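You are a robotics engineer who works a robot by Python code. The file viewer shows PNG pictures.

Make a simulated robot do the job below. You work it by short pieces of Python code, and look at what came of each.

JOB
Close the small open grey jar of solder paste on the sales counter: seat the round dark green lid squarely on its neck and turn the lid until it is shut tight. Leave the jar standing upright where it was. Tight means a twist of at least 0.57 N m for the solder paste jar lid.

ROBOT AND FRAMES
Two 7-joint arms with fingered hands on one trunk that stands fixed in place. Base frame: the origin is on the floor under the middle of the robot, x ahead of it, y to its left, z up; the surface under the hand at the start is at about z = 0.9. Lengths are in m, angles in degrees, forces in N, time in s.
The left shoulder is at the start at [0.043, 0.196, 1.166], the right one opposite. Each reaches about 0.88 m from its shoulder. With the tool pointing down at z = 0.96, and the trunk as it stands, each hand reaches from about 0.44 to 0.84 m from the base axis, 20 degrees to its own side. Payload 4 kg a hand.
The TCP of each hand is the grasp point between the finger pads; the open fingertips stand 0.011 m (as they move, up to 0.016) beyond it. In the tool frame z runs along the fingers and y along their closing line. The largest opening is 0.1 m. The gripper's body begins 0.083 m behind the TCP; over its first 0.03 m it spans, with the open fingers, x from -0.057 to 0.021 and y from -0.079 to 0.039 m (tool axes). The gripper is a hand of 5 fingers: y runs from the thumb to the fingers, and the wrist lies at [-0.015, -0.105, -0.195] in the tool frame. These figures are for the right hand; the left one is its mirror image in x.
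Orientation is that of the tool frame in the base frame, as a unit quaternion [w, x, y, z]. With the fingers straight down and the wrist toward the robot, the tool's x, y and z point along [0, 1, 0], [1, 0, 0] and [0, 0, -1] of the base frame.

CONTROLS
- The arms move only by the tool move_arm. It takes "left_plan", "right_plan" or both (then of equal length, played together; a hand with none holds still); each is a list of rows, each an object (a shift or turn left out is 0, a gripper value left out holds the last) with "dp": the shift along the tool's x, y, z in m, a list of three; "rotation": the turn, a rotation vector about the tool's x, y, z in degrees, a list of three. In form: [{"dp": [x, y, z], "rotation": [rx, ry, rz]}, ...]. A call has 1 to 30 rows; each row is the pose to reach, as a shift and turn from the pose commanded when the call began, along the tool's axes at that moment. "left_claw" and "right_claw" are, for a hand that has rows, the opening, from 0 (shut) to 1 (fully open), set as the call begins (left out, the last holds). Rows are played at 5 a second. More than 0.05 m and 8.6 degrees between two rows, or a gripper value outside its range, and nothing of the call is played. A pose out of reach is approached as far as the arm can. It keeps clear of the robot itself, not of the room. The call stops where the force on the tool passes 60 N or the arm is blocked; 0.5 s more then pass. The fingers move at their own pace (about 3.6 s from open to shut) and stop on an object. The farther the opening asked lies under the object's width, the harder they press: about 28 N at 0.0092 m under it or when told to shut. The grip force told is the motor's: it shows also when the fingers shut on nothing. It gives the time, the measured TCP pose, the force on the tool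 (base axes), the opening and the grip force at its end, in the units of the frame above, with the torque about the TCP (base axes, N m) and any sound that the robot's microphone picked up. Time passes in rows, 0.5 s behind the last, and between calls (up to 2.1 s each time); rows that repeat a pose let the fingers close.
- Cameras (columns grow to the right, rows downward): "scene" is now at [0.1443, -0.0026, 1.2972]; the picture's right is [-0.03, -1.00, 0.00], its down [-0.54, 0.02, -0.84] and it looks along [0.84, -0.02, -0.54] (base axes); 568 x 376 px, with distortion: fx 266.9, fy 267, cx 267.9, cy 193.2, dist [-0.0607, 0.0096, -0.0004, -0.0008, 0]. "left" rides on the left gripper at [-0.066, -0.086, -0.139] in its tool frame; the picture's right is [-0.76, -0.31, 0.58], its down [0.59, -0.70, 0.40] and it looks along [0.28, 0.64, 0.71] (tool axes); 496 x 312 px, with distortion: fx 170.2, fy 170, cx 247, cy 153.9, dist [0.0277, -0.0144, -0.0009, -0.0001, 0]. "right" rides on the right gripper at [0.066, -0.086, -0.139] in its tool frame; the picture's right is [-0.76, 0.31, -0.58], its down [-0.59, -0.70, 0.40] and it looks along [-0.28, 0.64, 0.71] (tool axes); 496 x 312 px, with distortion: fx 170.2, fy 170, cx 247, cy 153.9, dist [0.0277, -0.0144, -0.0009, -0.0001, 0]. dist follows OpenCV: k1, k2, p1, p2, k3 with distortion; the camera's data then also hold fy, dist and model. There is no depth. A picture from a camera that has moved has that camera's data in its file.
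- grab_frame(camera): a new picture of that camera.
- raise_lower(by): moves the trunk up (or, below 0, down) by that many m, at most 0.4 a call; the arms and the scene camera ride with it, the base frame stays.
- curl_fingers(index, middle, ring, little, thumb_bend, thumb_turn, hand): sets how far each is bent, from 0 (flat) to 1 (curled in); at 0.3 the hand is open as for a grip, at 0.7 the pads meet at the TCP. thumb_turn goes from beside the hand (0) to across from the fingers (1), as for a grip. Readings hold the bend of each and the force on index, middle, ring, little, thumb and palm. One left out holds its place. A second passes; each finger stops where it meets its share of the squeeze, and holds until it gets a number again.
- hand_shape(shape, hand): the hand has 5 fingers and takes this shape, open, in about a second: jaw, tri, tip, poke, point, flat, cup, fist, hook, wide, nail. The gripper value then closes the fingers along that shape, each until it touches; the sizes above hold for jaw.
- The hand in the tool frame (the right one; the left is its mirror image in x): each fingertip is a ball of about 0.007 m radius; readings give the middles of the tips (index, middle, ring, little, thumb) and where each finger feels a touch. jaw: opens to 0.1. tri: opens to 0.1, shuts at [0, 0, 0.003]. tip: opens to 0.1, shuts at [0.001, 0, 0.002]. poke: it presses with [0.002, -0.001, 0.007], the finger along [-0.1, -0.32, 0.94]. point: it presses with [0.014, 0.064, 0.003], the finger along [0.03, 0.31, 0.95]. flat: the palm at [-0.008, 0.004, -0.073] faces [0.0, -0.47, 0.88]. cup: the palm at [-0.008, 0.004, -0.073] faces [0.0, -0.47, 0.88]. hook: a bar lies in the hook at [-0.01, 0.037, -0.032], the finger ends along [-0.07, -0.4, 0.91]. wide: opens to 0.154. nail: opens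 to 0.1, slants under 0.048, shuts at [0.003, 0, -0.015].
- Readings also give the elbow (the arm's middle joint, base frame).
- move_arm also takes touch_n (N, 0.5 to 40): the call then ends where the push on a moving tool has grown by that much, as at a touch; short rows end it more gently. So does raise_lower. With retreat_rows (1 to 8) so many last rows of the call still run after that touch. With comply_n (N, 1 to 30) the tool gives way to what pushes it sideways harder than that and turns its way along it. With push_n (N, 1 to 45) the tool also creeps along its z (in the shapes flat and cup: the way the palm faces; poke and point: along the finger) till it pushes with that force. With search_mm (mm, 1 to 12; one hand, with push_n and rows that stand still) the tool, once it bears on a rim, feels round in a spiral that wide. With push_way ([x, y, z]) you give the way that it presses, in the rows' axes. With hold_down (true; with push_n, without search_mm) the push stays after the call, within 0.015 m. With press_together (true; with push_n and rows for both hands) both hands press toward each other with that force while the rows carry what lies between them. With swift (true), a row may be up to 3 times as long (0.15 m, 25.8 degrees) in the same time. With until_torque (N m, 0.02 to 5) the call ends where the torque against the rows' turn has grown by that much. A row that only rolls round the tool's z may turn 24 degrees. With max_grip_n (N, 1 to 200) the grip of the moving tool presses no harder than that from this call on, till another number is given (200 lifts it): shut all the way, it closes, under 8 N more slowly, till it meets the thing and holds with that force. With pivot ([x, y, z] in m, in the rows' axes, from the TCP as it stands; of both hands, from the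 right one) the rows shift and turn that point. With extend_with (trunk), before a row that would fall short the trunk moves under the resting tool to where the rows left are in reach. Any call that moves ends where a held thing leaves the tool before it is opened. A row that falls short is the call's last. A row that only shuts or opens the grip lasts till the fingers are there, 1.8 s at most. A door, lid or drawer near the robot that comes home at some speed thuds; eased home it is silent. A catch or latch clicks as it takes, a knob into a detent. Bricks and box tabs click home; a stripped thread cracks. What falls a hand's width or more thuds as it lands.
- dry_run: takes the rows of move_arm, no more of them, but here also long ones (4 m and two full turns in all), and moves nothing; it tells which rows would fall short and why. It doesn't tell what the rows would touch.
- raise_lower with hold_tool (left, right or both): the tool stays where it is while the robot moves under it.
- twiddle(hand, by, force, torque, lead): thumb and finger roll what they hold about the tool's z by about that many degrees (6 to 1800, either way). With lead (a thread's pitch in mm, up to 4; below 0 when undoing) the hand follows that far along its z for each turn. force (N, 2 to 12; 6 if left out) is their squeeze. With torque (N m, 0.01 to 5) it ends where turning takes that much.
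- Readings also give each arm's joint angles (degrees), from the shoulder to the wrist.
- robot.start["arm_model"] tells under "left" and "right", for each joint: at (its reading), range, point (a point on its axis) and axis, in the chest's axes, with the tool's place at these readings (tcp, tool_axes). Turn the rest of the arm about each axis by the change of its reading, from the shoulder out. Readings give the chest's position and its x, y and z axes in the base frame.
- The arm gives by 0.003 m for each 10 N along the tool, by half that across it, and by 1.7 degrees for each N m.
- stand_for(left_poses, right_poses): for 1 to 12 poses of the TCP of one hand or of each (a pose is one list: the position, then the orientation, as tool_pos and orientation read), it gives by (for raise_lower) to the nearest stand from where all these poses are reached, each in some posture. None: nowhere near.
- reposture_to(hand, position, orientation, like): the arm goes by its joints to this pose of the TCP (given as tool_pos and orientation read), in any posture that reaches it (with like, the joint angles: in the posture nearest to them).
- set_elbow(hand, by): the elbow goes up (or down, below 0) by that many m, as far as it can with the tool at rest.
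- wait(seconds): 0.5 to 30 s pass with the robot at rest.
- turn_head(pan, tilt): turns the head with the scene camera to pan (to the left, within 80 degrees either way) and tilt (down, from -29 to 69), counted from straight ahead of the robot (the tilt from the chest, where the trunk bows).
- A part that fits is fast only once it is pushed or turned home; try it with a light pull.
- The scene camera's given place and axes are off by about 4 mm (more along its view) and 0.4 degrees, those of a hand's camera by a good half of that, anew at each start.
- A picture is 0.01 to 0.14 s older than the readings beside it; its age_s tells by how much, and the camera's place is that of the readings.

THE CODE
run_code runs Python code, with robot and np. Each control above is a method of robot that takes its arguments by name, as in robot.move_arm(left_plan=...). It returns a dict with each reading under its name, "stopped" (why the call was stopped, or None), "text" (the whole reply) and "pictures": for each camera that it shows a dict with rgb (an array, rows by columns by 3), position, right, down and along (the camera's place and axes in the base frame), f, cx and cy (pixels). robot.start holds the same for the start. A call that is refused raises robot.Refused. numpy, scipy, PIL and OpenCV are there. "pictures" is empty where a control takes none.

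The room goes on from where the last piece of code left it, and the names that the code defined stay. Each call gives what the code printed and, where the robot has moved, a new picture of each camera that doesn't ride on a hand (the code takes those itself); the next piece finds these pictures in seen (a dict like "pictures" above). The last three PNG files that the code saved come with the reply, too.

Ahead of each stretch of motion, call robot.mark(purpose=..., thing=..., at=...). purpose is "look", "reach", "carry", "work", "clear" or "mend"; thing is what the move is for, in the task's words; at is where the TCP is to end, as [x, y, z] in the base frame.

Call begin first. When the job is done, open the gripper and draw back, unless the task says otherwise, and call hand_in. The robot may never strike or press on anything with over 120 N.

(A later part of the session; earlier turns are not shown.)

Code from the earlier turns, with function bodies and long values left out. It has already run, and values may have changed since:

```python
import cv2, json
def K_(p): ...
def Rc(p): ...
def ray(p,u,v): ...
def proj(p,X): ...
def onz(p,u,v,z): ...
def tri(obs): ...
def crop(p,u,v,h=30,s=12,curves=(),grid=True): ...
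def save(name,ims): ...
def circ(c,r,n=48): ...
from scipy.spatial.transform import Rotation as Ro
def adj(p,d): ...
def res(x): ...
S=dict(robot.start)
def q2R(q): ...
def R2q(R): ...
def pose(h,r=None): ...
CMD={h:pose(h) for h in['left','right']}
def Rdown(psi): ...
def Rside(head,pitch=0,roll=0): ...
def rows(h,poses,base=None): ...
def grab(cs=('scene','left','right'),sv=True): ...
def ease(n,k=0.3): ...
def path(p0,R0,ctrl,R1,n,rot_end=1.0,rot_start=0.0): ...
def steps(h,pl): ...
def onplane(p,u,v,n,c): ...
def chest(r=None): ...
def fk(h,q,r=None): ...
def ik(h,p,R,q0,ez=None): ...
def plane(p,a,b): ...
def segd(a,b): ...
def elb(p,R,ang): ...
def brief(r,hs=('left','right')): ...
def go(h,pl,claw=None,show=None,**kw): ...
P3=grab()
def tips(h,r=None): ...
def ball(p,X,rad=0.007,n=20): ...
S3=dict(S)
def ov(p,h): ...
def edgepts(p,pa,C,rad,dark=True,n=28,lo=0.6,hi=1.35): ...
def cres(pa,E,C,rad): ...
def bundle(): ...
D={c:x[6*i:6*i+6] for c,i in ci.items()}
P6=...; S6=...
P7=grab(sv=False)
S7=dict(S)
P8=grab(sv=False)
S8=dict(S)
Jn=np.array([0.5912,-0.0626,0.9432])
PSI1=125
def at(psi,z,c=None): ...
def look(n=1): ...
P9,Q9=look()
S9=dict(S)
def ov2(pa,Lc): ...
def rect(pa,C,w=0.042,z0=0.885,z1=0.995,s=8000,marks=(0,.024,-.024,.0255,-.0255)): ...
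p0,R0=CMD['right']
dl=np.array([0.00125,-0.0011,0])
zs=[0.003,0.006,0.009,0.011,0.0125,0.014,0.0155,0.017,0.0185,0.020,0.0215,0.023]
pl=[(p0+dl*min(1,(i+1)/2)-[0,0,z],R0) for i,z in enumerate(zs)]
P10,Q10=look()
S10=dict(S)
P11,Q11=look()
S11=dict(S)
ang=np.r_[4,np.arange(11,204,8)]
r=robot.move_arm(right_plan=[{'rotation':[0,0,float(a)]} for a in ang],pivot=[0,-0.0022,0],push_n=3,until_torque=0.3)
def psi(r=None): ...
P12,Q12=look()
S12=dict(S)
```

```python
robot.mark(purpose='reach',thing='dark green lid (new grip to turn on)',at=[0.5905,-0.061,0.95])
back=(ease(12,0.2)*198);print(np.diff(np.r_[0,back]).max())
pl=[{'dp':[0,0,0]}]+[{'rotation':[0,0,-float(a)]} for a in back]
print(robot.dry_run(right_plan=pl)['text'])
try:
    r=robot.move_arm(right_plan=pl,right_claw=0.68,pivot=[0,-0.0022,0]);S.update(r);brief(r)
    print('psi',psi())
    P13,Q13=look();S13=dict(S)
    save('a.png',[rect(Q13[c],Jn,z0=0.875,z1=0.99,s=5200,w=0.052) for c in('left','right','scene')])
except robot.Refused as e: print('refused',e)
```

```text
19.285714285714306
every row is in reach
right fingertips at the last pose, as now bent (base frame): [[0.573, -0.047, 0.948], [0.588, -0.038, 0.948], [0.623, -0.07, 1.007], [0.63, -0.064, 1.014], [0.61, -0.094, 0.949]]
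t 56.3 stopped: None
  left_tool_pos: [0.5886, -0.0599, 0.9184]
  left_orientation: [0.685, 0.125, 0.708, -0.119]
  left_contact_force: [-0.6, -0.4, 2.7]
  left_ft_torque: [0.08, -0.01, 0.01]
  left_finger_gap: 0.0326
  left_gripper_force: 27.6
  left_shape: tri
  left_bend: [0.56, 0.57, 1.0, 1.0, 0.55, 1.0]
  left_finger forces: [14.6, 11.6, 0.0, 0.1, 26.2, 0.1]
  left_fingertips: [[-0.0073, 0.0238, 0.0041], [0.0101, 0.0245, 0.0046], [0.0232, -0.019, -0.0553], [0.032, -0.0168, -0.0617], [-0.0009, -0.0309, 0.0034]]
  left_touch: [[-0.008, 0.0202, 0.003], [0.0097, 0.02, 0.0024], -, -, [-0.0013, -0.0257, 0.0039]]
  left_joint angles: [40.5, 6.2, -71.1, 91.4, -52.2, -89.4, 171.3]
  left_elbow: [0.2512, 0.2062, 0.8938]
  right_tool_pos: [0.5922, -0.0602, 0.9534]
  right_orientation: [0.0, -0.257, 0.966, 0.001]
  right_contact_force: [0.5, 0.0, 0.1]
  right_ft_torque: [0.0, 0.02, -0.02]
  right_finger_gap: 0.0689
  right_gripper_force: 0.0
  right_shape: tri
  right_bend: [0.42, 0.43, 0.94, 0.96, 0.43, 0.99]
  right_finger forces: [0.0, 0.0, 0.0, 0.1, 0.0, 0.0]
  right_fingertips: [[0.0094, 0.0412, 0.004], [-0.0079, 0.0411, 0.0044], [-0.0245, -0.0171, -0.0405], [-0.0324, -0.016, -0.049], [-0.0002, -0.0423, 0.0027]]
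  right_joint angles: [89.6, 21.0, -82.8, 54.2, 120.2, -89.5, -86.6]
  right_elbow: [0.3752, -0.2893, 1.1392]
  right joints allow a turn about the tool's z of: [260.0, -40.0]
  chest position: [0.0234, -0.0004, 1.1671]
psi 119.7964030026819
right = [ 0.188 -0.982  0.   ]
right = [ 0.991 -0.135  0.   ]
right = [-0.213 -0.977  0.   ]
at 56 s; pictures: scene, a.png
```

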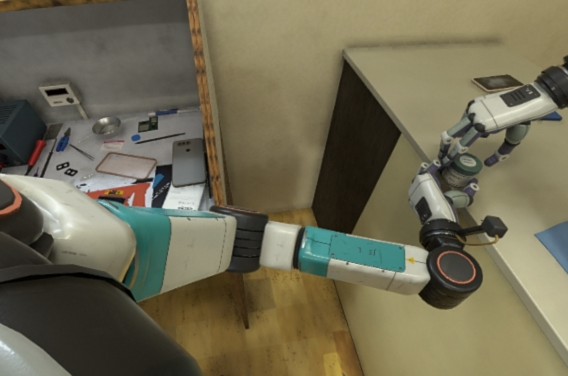

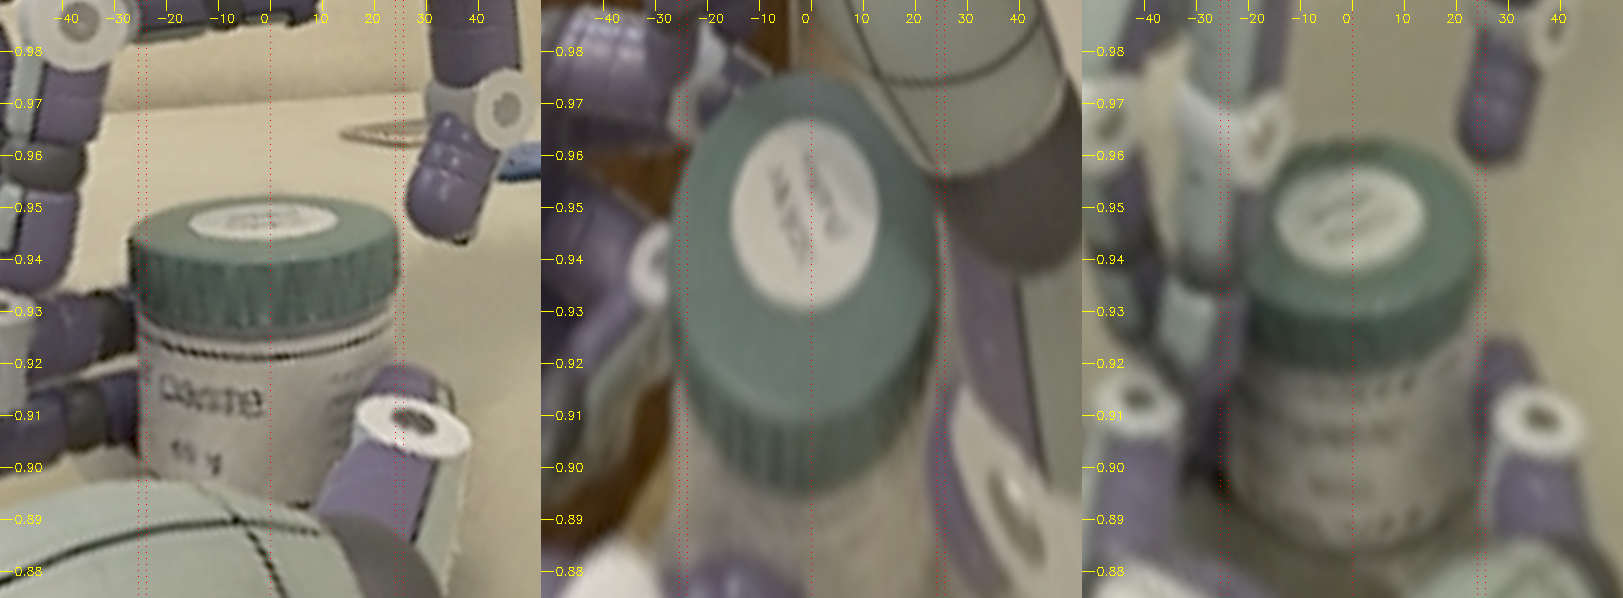

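```python
def toolcam(p,h='right'):
    q=dict(p);sx=1 if h=='right' else -1
    R=Ro.from_matrix(np.array([pose(h,s)[1].T@Rc(pp[h]) for s,pp in[(S3,P3),(S6,P6),(S7,P7),(S8,P8),(S9,P9),(S10,P10),(S11,P11),(S12,P12)]])).mean().as_matrix()
    q['position']=np.array([0.066*sx,-0.086,-0.139]);q['right'],q['down'],q['along']=R.T;return adj(q,D[h])
def label(p):
    g=p['rgb'].astype(float);m=((g[...,0]>g[...,1]*1.0)&(g[...,1]>g[...,2])&(g[...,0]>50)).astype(np.uint8)
    n,lab,st,ce=cv2.connectedComponentsWithStats(cv2.morphologyEx(m,cv2.MORPH_OPEN,np.ones((3,3))))
    k=1+np.argmin(np.linalg.norm(ce[1:]-[243,187],axis=1));c=max(cv2.findContours((lab==k).astype(np.uint8),0,1)[0],key=len);return cv2.fitEllipse(c)
for nm,pp,zt in [('8',P8,.0015),('10',P10,.0015),('11',P11,.004),('12',P12,.004),('13',P13,.004)]:
    e=label(pp['right']);print(nm,np.round(e[0],1),np.round(e[1],1),onz(toolcam(pp['right']),*e[0],zt).round(4),onz(toolcam(pp['right']),*e[0],zt+.002).round(4))
save('a.png',[crop(pp['left'],272,172,h=40,s=7) for pp in(P10,P11,P13)])
```

```text
8 [243.3 186.9] [19.5 25.2] [ 0.0001 -0.0014  0.0015] [-0.0009 -0.0002  0.0035]
10 [242.3 186.5] [19.3 25.7] [ 0.0013 -0.0018  0.0015] [ 0.0004 -0.0005  0.0035]
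11 [240.9 185.7] [19.1 24.8] [ 0.0019 -0.0003  0.004 ] [0.001  0.0009 0.006 ]
12 [242.2 187.8] [20. 26.] [-0.0004 -0.0014  0.004 ] [-0.0013 -0.0002  0.006 ]
13 [240.9 186.1] [18.6 25.5] [ 0.0018 -0.0007  0.004 ] [0.0009 0.0005 0.006 ]
at 56 s; pictures: a.png
```

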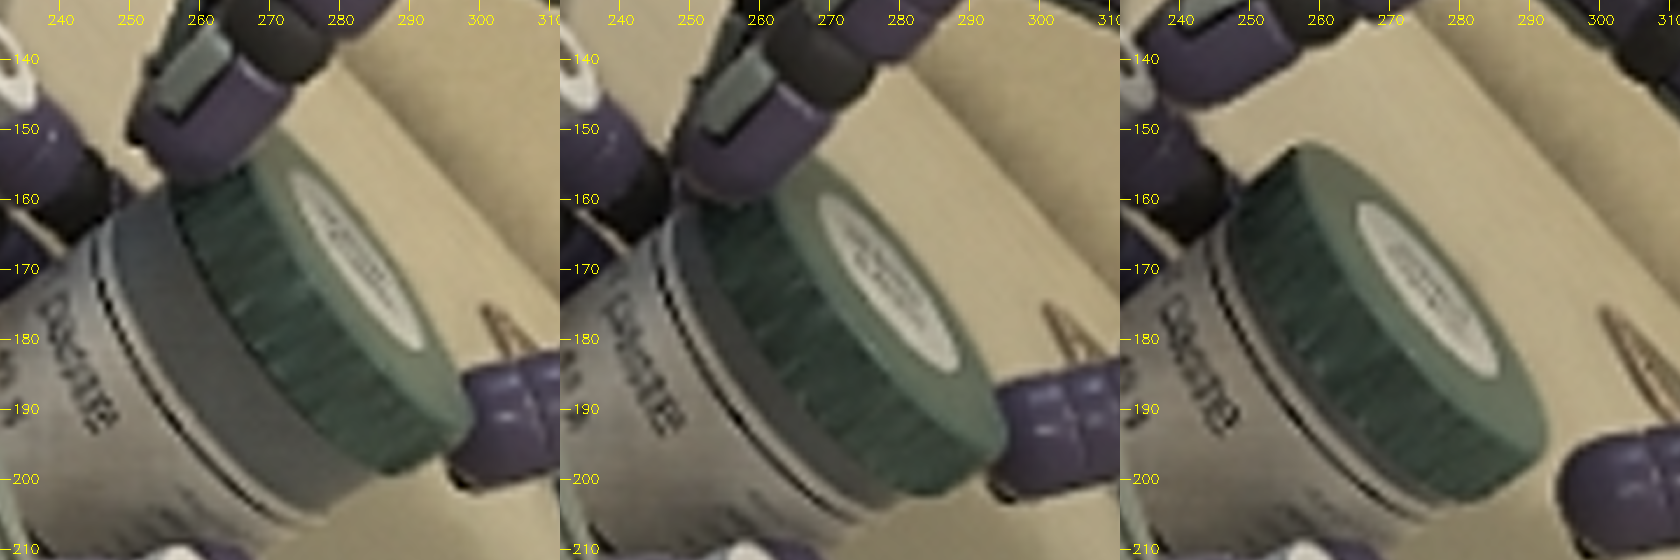

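```python
r=robot.move_arm(right_plan=[{'dp':[0.0008,0.001,0.0025]}]*5,right_claw=0.0,max_grip_n=200);S.update(r);brief(r)
P14,Q14=look();S14=dict(S)
save('a.png',[rect(Q14[c],Jn,z0=0.875,z1=0.99,s=5200,w=0.052) for c in('left','right','scene')])
```

```text
t 57.8 stopped: None
  left_tool_pos: [0.5889, -0.0602, 0.9179]
  left_orientation: [0.684, 0.125, 0.709, -0.119]
  left_contact_force: [-0.1, -0.1, 0.6]
  left_mean force: [-0.23, -0.31, 0.88]
  left_ft_torque: [0.04, -0.01, -0.01]
  left_finger_gap: 0.0323
  left_gripper_force: 27.6
  left_shape: tri
  left_bend: [0.57, 0.56, 1.0, 1.0, 0.55, 1.0]
  left_finger forces: [13.4, 13.5, 0.0, 0.0, 27.0, 0.0]
  left_fingertips: [[-0.0073, 0.0238, 0.0041], [0.0095, 0.0246, 0.0041], [0.0232, -0.019, -0.0553], [0.032, -0.0168, -0.0617], [0.0001, -0.0308, 0.0036]]
  left_touch: [[-0.0077, 0.0191, 0.003], [0.0092, 0.0205, 0.0028], -, -, [0.0001, -0.0263, 0.0039]]
  left_joint angles: [40.5, 6.1, -71.1, 91.3, -52.1, -89.3, 171.3]
  left_elbow: [0.2512, 0.2062, 0.8938]
  right_tool_pos: [0.5899, -0.0602, 0.9499]
  right_orientation: [0.0, -0.257, 0.966, 0.001]
  right_contact_force: [-0.3, -0.1, 0.1]
  right_mean force: [-0.08, 0.13, 0.39]
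  right_ft_torque: [0.0, 0.03, 0.04]
  right_finger_gap: 0.0457
  right_gripper_force: 28.1
  right_shape: tri
  right_bend: [0.55, 0.54, 0.94, 0.96, 0.48, 1.0]
  right_finger forces: [2.2, 2.4, 0.0, 0.0, 4.5, 0.0]
  right_fingertips: [[0.0087, 0.0267, 0.0039], [-0.0093, 0.0268, 0.004], [-0.0245, -0.0171, -0.0405], [-0.0324, -0.016, -0.049], [0.0005, -0.0361, 0.0032]]
  right_touch: [[0.0066, 0.0208, 0.005], [-0.0083, 0.0211, 0.005], -, -, [-0.0003, -0.03, 0.0053]]
  right_joint angles: [89.2, 21.2, -82.8, 54.7, 120.0, -89.1, -86.5]
  right_elbow: [0.3717, -0.2918, 1.1423]
  right joints allow a turn about the tool's z of: [260.0, -40.0]
  chest position: [0.0235, -0.0004, 1.167]
right = [ 0.19  -0.982  0.   ]
right = [ 0.992 -0.128  0.   ]
right = [-0.212 -0.977  0.   ]
at 58 s; pictures: scene, a.png
```

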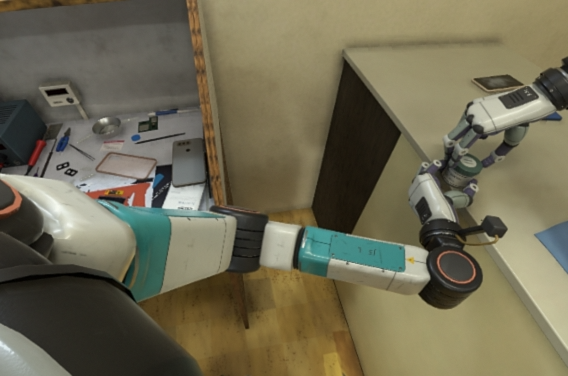

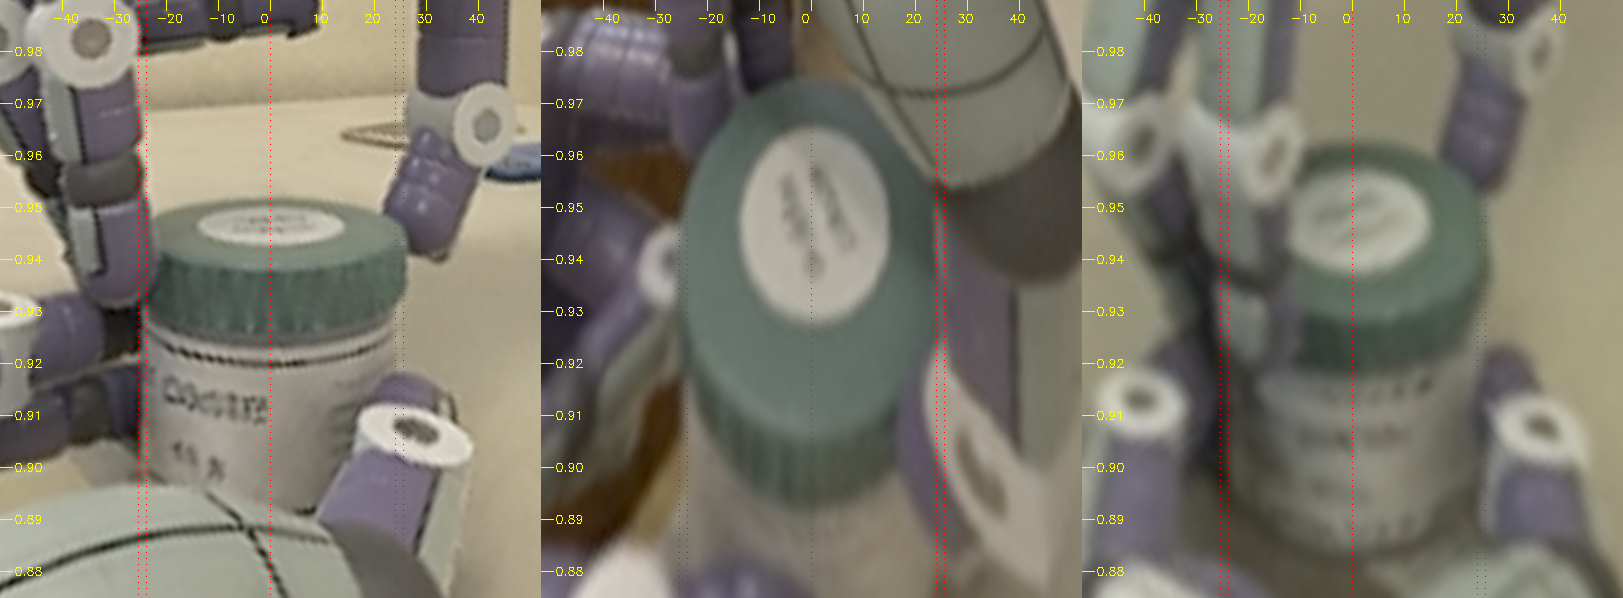

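```python
r=robot.grab_frame(camera='right');print(r['text'])
if 'right_finger forces' not in r:
    r=robot.wait(seconds=0.5);S.update(r);brief(r,('right',))
```

```text
taken
t 58.3 stopped: None
  right_tool_pos: [0.5905, -0.0606, 0.9512]
  right_orientation: [0.001, -0.257, 0.966, 0.001]
  right_contact_force: [-0.3, 0.0, 3.3]
  right_mean force: [-0.51, -0.72, 2.42]
  right_ft_torque: [0.0, -0.03, -0.01]
  right_finger_gap: 0.0357
  right_gripper_force: 28.5
  right_shape: tri
  right_bend: [0.55, 0.56, 0.97, 1.0, 0.55, 1.0]
  right_finger forces: [12.0, 13.4, 0.1, 0.1, 27.5, 0.0]
  right_fingertips: [[0.0087, 0.025, 0.0037], [-0.0101, 0.0253, 0.0026], [-0.0244, -0.0178, -0.0466], [-0.0307, -0.0165, -0.0563], [0.0011, -0.0329, 0.0028]]
  right_touch: [[0.0075, 0.0206, 0.0045], [-0.0095, 0.0214, 0.0062], -, -, [0.0022, -0.0283, 0.0039]]
  right_joint angles: [89.3, 21.2, -82.8, 54.7, 120.0, -89.2, -86.5]
  right_elbow: [0.3717, -0.2918, 1.1423]
  chest position: [0.0233, -0.0004, 1.1671]
at 58 s; pictures: scene
```

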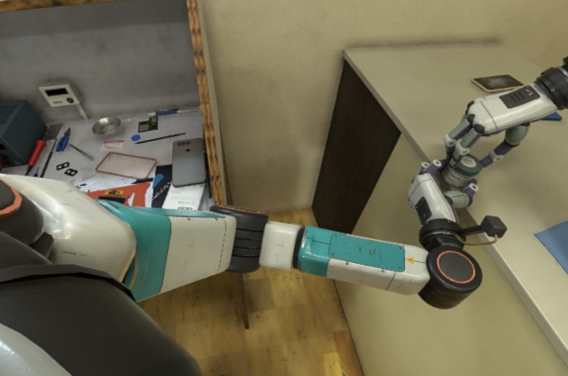

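```python
robot.mark(purpose='work',thing='dark green lid (screw it tight)',at=[float(v) for v in S['right_tool_pos']])
ang=3+6.5*np.arange(30)
r=robot.move_arm(right_plan=[{'rotation':[0,0,float(a)]} for a in ang],pivot=[0.0002,-0.002,0],push_n=3,until_torque=0.3);S.update(r);brief(r)
print('psi',psi())
P15,Q15=look();S15=dict(S)
save('a.png',[rect(Q15[c],Jn,z0=0.875,z1=0.99,s=5200,w=0.052) for c in('left','right','scene')])
```

```text
t 61.1 stopped: stopped in row 11 (right hand): the torque grew by the amount asked; the commanded pose is now the measured one
  left_tool_pos: [0.59, -0.0599, 0.9179]
  left_orientation: [0.681, 0.131, 0.709, -0.127]
  left_contact_force: [-0.5, 0.3, 1.0]
  left_ft_torque: [0.01, 0.04, -0.35]
  left_finger_gap: 0.0328
  left_gripper_force: 27.8
  left_shape: tri
  left_bend: [0.56, 0.56, 1.0, 1.0, 0.55, 1.0]
  left_finger forces: [15.5, 12.8, 0.1, 0.1, 27.8, 0.1]
  left_fingertips: [[-0.0073, 0.0238, 0.0041], [0.009, 0.025, 0.004], [0.0232, -0.019, -0.0553], [0.032, -0.0168, -0.0617], [-0.0005, -0.0301, 0.0031]]
  left_touch: [[-0.0083, 0.0211, 0.0008], [0.0093, 0.0204, 0.003], -, -, [0.0, -0.0255, 0.0045]]
  left_joint angles: [40.5, 6.8, -71.1, 92.0, -51.7, -88.2, 171.3]
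  left_elbow: [0.2538, 0.206, 0.8929]
  right_tool_pos: [0.5918, -0.0604, 0.9513]
  right_orientation: [0.002, 0.257, 0.966, -0.002]
  right_contact_force: [1.0, -0.6, 2.1]
  right_ft_torque: [0.01, -0.02, 0.38]
  right_finger_gap: 0.0333
  right_gripper_force: 27.7
  right_shape: tri
  right_bend: [0.56, 0.55, 1.0, 1.0, 0.58, 1.0]
  right_finger forces: [14.7, 15.1, 0.1, 0.1, 31.3, 0.0]
  right_fingertips: [[0.0104, 0.0238, 0.0039], [-0.0092, 0.0259, 0.0042], [-0.0232, -0.0192, -0.0552], [-0.0323, -0.0166, -0.0627], [-0.0039, -0.0322, 0.0026]]
  right_touch: [[0.008, 0.0204, 0.0041], [-0.0079, 0.0221, 0.0051], -, -, [-0.0032, -0.0281, 0.0041]]
  right_joint angles: [91.1, 38.6, -88.4, 89.9, 93.9, -52.9, -11.2]
  right_elbow: [0.3314, -0.3864, 1.1524]
  right joints allow a turn about the tool's z of: [200.0, -100.0]
  chest position: [0.0234, -0.0005, 1.1671]
  stopped in row 11 (right hand): the torque grew by the amount asked; the commanded pose is now the measured one
psi 60.203227407667875
right = [ 0.166 -0.986  0.   ]
right = [ 0.369 -0.93   0.   ]
right = [-0.212 -0.977  0.   ]
at 61 s; pictures: scene, a.png
```

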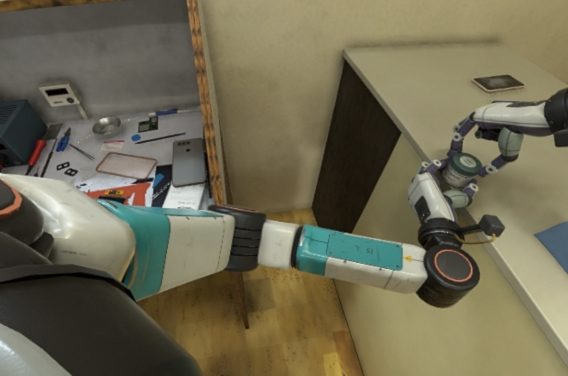

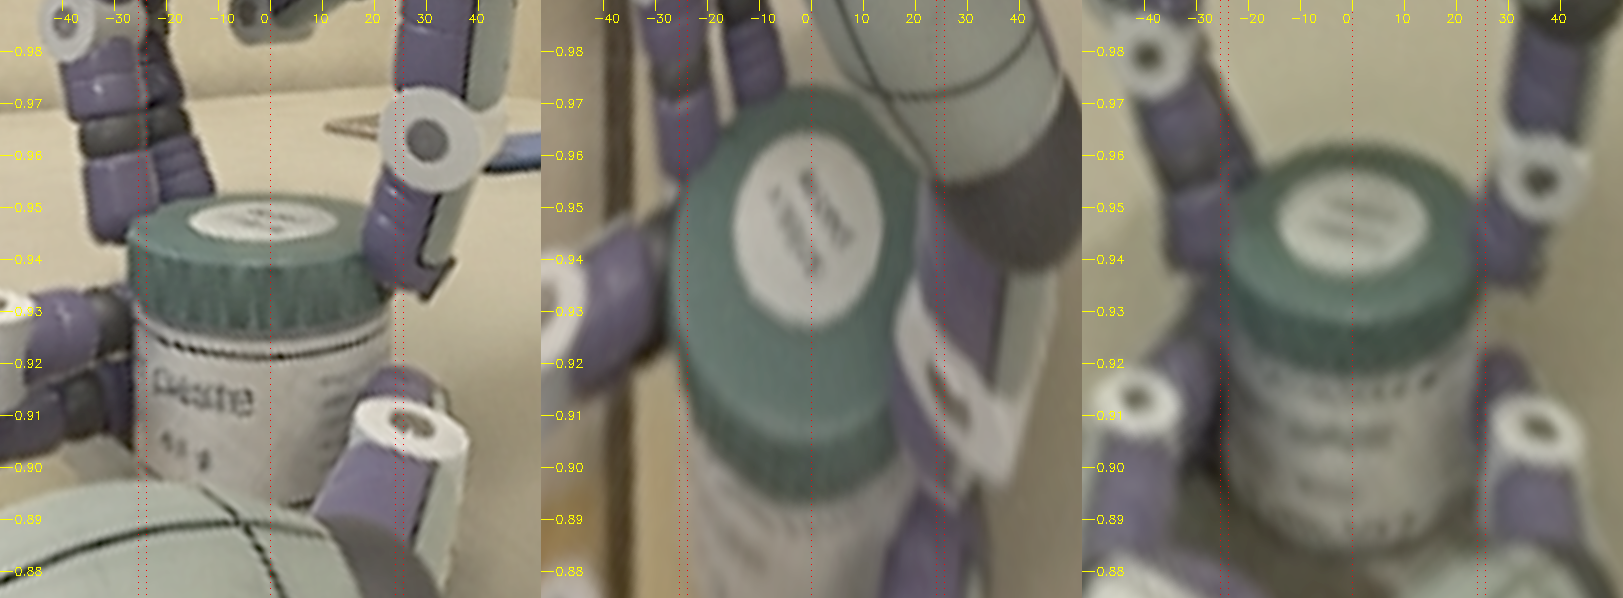

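```python
ang=1.5*np.arange(1,31)
r=robot.move_arm(right_plan=[{'rotation':[0,0,float(a)]} for a in ang],pivot=[-0.001,-0.002,0],until_torque=0.35);S.update(r);brief(r)
print('psi',psi())
P16,Q16=look();S16=dict(S)
save('a.png',[rect(Q16[c],Jn,z0=0.875,z1=0.99,s=5200,w=0.052) for c in('left','right','scene')])
save('b.png',[crop(pp['left'],265,180,h=45,s=6) for pp in(P14,P15,P16)])
```

```text
t 69.2 stopped: None
  left_tool_pos: [0.5909, -0.0628, 0.9178]
  left_orientation: [0.682, 0.131, 0.708, -0.128]
  left_contact_force: [6.1, -7.7, 1.3]
  left_ft_torque: [0.0, -0.04, -0.35]
  left_finger_gap: 0.0323
  left_gripper_force: 28.1
  left_shape: tri
  left_bend: [0.57, 0.57, 1.0, 1.0, 0.55, 1.0]
  left_finger forces: [13.3, 11.8, 0.0, 0.0, 27.8, 0.0]
  left_fingertips: [[-0.0091, 0.0234, 0.0035], [0.01, 0.0227, 0.0042], [0.0232, -0.019, -0.0553], [0.032, -0.0168, -0.0617], [-0.0005, -0.032, 0.0023]]
  left_touch: [[-0.0095, 0.019, 0.0012], [0.0102, 0.0192, 0.0025], -, -, [0.0001, -0.0266, 0.0035]]
  left_joint angles: [40.5, 6.3, -70.8, 91.3, -51.7, -87.7, 171.4]
  left_elbow: [0.2554, 0.2047, 0.8953]
  right_tool_pos: [0.5894, -0.0562, 0.9553]
  right_orientation: [-0.001, 0.605, 0.796, 0.003]
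  right_contact_force: [-5.9, 8.1, 9.4]
  right_ft_torque: [0.1, 0.11, 0.32]
  right_finger_gap: 0.0216
  right_gripper_force: 28.1
  right_shape: tri
  right_bend: [0.68, 0.61, 1.0, 1.0, 0.58, 1.0]
  right_finger forces: [12.5, 26.0, 0.0, 0.0, 29.2, 0.0]
  right_fingertips: [[0.0093, 0.0121, 0.0026], [-0.0065, 0.0193, 0.0033], [-0.0232, -0.0192, -0.0552], [-0.0323, -0.0166, -0.0627], [-0.0041, -0.0243, 0.0014]]
  right_touch: [[0.0074, 0.0149, 0.0104], [-0.0091, 0.0222, 0.0104], -, -, [-0.0073, -0.0244, 0.0091]]
  right_joint angles: [94.4, 36.6, -92.6, 102.8, 58.6, -65.0, 58.3]
  right_elbow: [0.3348, -0.3777, 1.1653]
  right joints allow a turn about the tool's z of: [150.0, -140.0]
  chest position: [0.0224, 0.0005, 1.1675]
psi 15.526148190606392
right = [ 0.191 -0.982  0.   ]
right = [-0.406 -0.914  0.   ]
right = [-0.213 -0.977  0.   ]
at 69 s; pictures: scene, a.png, b.png
```

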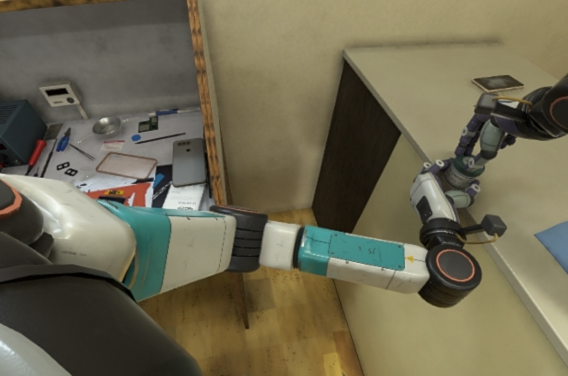

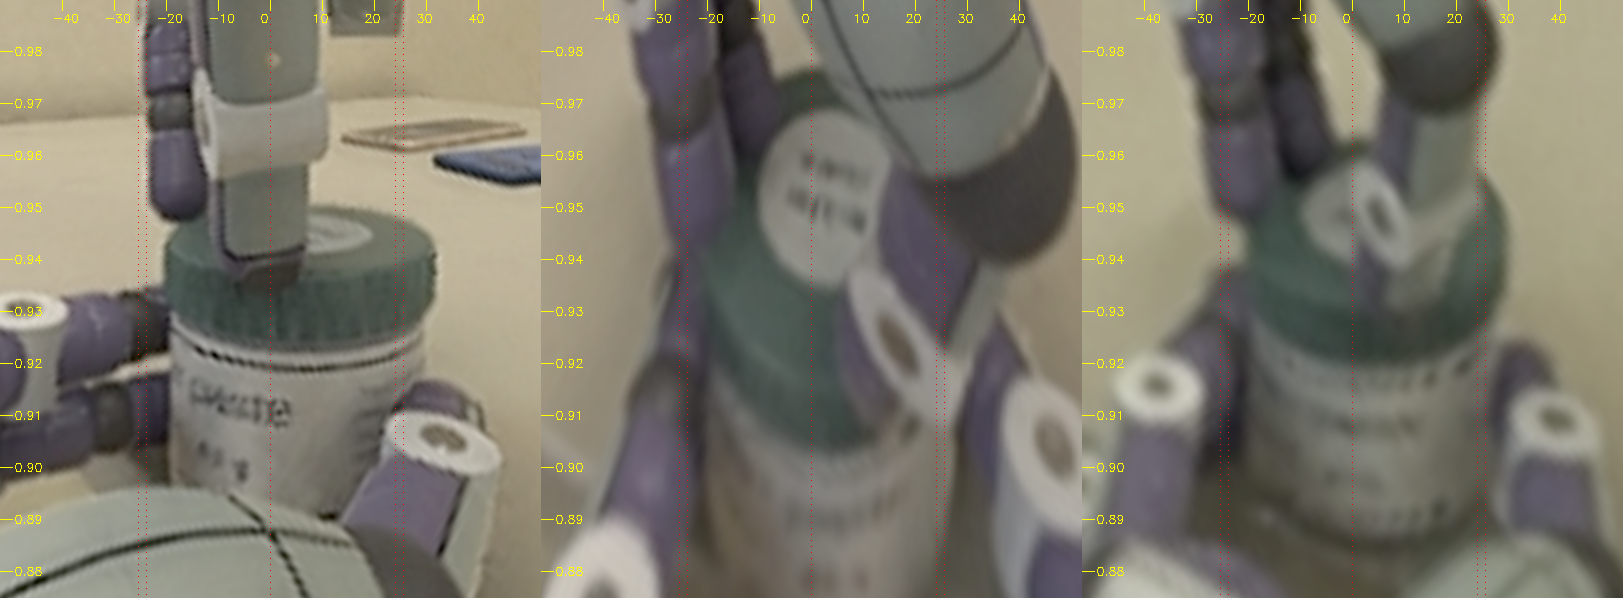

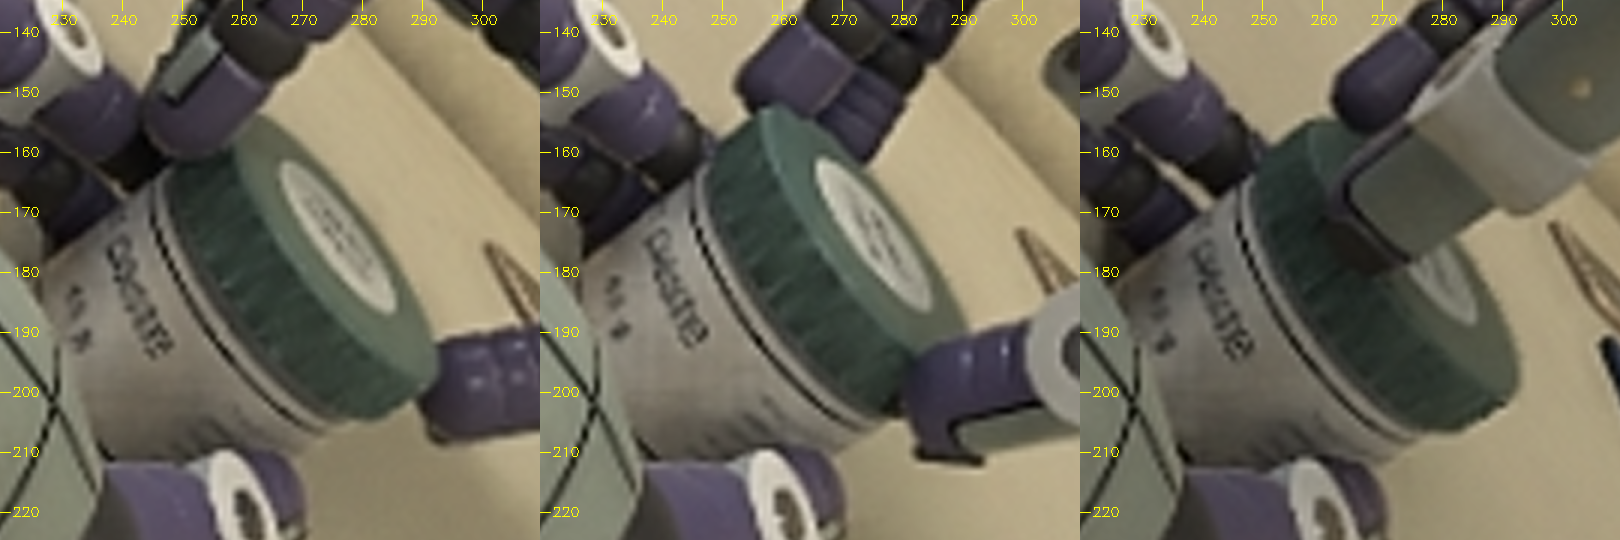

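```python
robot.mark(purpose='mend',thing='dark green lid (grip it lower)',at=[0.5925,-0.063,0.944])
r=robot.move_arm(right_plan=[{'dp':[0,0,-0.002]}]*5,right_claw=0.68);S.update(r);brief(r)
print('psi',psi())
P17,Q17=look();S17=dict(S)
save('a.png',[rect(Q17[c],Jn,z0=0.875,z1=0.99,s=5200,w=0.052) for c in('left','right','scene')])
e=label(P17['right']);print(e)
for zt in[0.004,0.006,0.008,0.01]:print(onz(toolcam(P17['right']),*e[0],zt).round(4))
print(tips('right').round(4),tips('left').round(4))
save('b.png',[crop(P17['left'],265,180,h=45,s=8),crop(P17['right'],240,190,h=45,s=8)])
```

```text
t 70.6 stopped: None
  left_tool_pos: [0.5896, -0.0598, 0.9179]
  left_orientation: [0.683, 0.126, 0.709, -0.123]
  left_contact_force: [-0.1, 0.7, 0.4]
  left_mean force: [1.08, -1.23, 0.28]
  left_ft_torque: [0.0, -0.04, 0.01]
  left_finger_gap: 0.0323
  left_gripper_force: 28.0
  left_shape: tri
  left_bend: [0.57, 0.57, 1.0, 1.0, 0.55, 1.0]
  left_finger forces: [13.9, 13.3, 0.0, 0.0, 26.7, 0.0]
  left_fingertips: [[-0.0091, 0.0234, 0.0035], [0.01, 0.0227, 0.0042], [0.0232, -0.019, -0.0553], [0.032, -0.0168, -0.0617], [-0.0005, -0.032, 0.0023]]
  left_touch: [[-0.009, 0.0182, 0.0028], [0.0098, 0.0193, 0.0037], -, -, [0.0, -0.027, 0.0039]]
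  left_joint angles: [40.3, 6.3, -70.8, 91.6, -52.1, -88.6, 171.2]
  left_elbow: [0.2522, 0.2034, 0.8933]
  right_tool_pos: [0.5923, -0.0608, 0.9523]
  right_orientation: [0.003, 0.611, 0.792, -0.001]
  right_contact_force: [0.1, 0.9, 0.0]
  right_mean force: [-1.36, 1.02, 1.83]
  right_ft_torque: [-0.01, 0.03, 0.04]
  right_finger_gap: 0.0685
  right_gripper_force: 0.0
  right_shape: tri
  right_bend: [0.43, 0.43, 0.93, 0.96, 0.42, 0.99]
  right_finger forces: [0.1, 0.1, 0.0, 0.1, 0.0, 0.1]
  right_fingertips: [[0.0093, 0.04, 0.0047], [-0.0095, 0.0416, 0.0038], [-0.0249, -0.0172, -0.0403], [-0.0327, -0.0156, -0.0492], [-0.0001, -0.0416, 0.0027]]
  right_joint angles: [94.2, 36.8, -92.9, 102.5, 57.9, -65.4, 58.7]
  right_elbow: [0.3347, -0.3772, 1.1618]
  right joints allow a turn about the tool's z of: [150.0, -140.0]
  chest position: [0.0234, -0.0009, 1.1682]
psi 14.70252304669257
right = [ 0.173 -0.985  0.   ]
right = [-0.393 -0.92   0.   ]
right = [-0.212 -0.977  0.   ]
((243.04946899414062, 188.49136352539062), (15.621052742004395, 22.884546279907227), 161.04185485839844)
[-0.0015 -0.0016  0.004 ]
[-0.0025 -0.0004  0.006 ]
[-0.0034  0.0008  0.008 ]
[-0.0044  0.002   0.01  ]
[[ 0.6286 -0.0417  0.9476]
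 [ 0.635  -0.0595  0.9486]
 [ 0.5818 -0.089   0.9927]
 [ 0.5853 -0.0961  1.0017]
 [ 0.5521 -0.0715  0.9495]] [[ 0.6013 -0.0392  0.9268]
 [ 0.6011 -0.0399  0.9077]
 [ 0.5304 -0.0582  0.8968]
 [ 0.5248 -0.0538  0.8882]
 [ 0.5807 -0.0906  0.9184]]
at 71 s; pictures: scene, a.png, b.png
```

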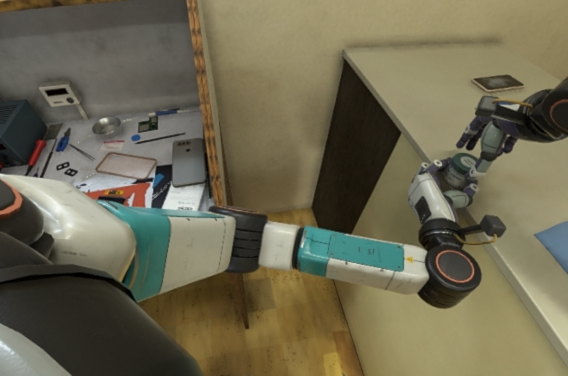

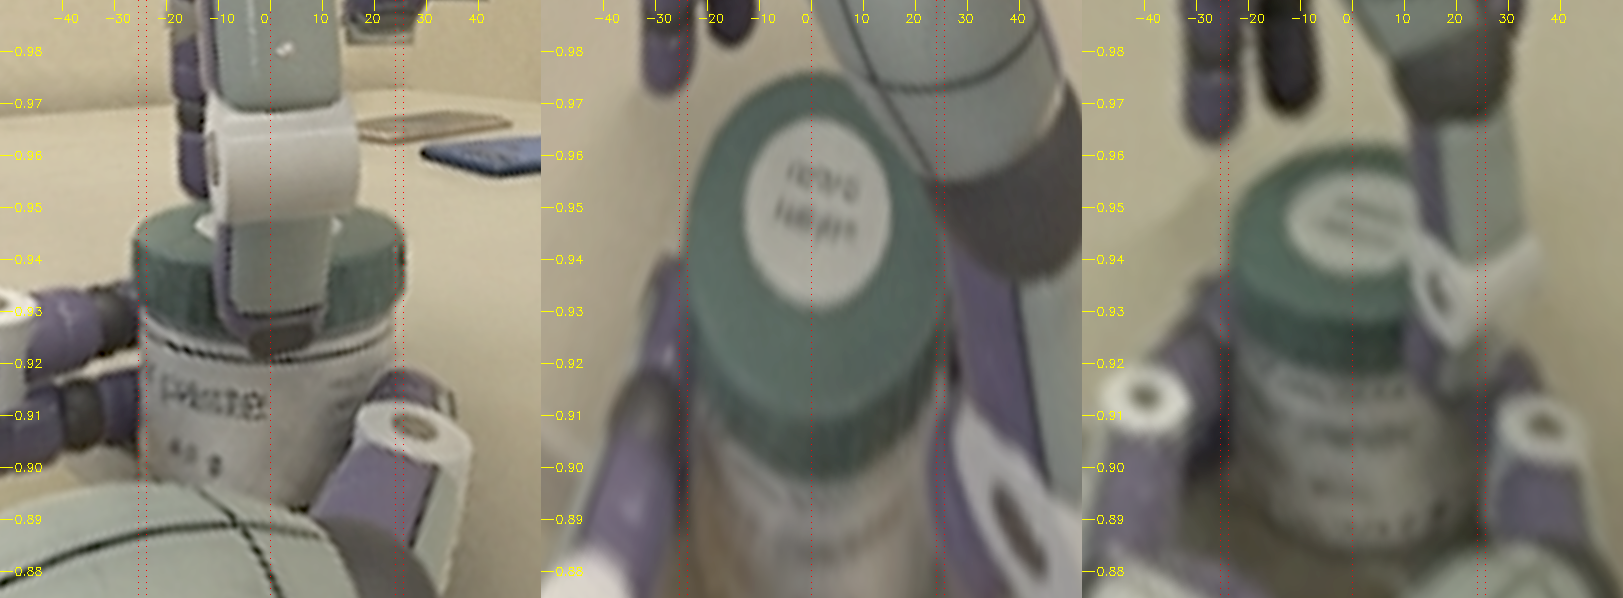

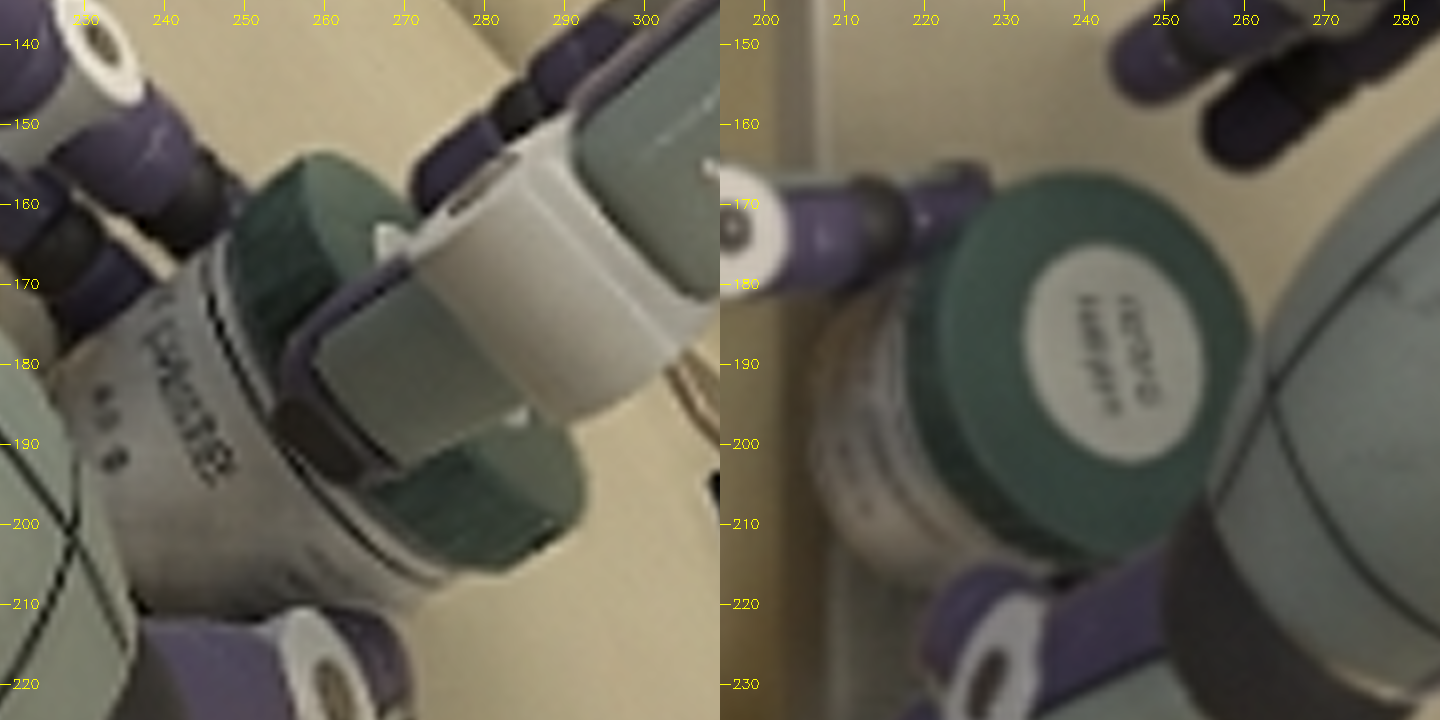

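```python
d=np.array([-0.0028,0.001,0.009])
r=robot.move_arm(right_plan=[{'dp':(d*0.6).tolist()}]+[{'dp':d.tolist()}]*8,right_claw=0.0);S.update(r);brief(r)
P18,Q18=look();S18=dict(S)
save('a.png',[rect(Q18[c],Jn,z0=0.875,z1=0.99,s=5200,w=0.052) for c in('left','right','scene')])
print(tips('right').round(4))
save('b.png',[crop(P18['left'],265,180,h=45,s=8),crop(P18['right'],245,190,h=45,s=8)])
```

```text
t 72.9 stopped: None
  left_tool_pos: [0.5897, -0.0597, 0.918]
  left_orientation: [0.683, 0.127, 0.709, -0.121]
  left_contact_force: [2.1, 1.8, -0.5]
  left_mean force: [0.94, 0.1, 0.57]
  left_ft_torque: [0.0, -0.01, 0.07]
  left_finger_gap: 0.0323
  left_gripper_force: 27.4
  left_shape: tri
  left_bend: [0.57, 0.57, 1.0, 1.0, 0.55, 1.0]
  left_finger forces: [14.5, 13.7, 0.1, 0.1, 26.1, 0.0]
  left_fingertips: [[-0.0091, 0.0234, 0.0035], [0.01, 0.0227, 0.0042], [0.0232, -0.019, -0.0553], [0.032, -0.0168, -0.0617], [0.0002, -0.0311, 0.0033]]
  left_touch: [[-0.0091, 0.0195, 0.0025], [0.0094, 0.0185, 0.0029], -, -, [-0.0002, -0.0268, 0.0038]]
  left_joint angles: [40.2, 6.3, -70.7, 91.5, -52.1, -88.6, 171.2]
  left_elbow: [0.2522, 0.2034, 0.8933]
  right_tool_pos: [0.5928, -0.0642, 0.9441]
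  right_orientation: [0.002, 0.611, 0.791, -0.002]
  right_contact_force: [-1.9, -2.0, 2.0]
  right_mean force: [-0.95, -0.04, 0.51]
  right_ft_torque: [-0.02, 0.04, -0.04]
  right_finger_gap: 0.0373
  right_gripper_force: 27.9
  right_shape: tri
  right_bend: [0.55, 0.54, 0.99, 1.0, 0.55, 1.0]
  right_finger forces: [12.9, 13.2, 0.0, 0.0, 28.6, 0.0]
  right_fingertips: [[0.0097, 0.0262, 0.004], [-0.0089, 0.0273, 0.0032], [-0.0223, -0.019, -0.0498], [-0.031, -0.0179, -0.0592], [0.0013, -0.0334, 0.0027]]
  right_touch: [[0.0084, 0.0211, 0.0046], [-0.0093, 0.0228, 0.0022], -, -, [0.0, -0.0288, 0.003]]
  right_joint angles: [94.2, 37.0, -94.4, 102.2, 57.5, -63.9, 59.2]
  right_elbow: [0.339, -0.3781, 1.1641]
  right joints allow a turn about the tool's z of: [150.0, -140.0]
  chest position: [0.0235, -0.001, 1.1683]
right = [ 0.174 -0.985  0.   ]
right = [-0.389 -0.921  0.   ]
right = [-0.212 -0.977  0.   ]
[[ 0.6157 -0.0482  0.94  ]
 [ 0.6215 -0.0659  0.9409]
 [ 0.58   -0.0903  0.994 ]
 [ 0.5833 -0.0984  1.0035]
 [ 0.5602 -0.0714  0.9414]]
at 73 s; pictures: scene, a.png, b.png
```

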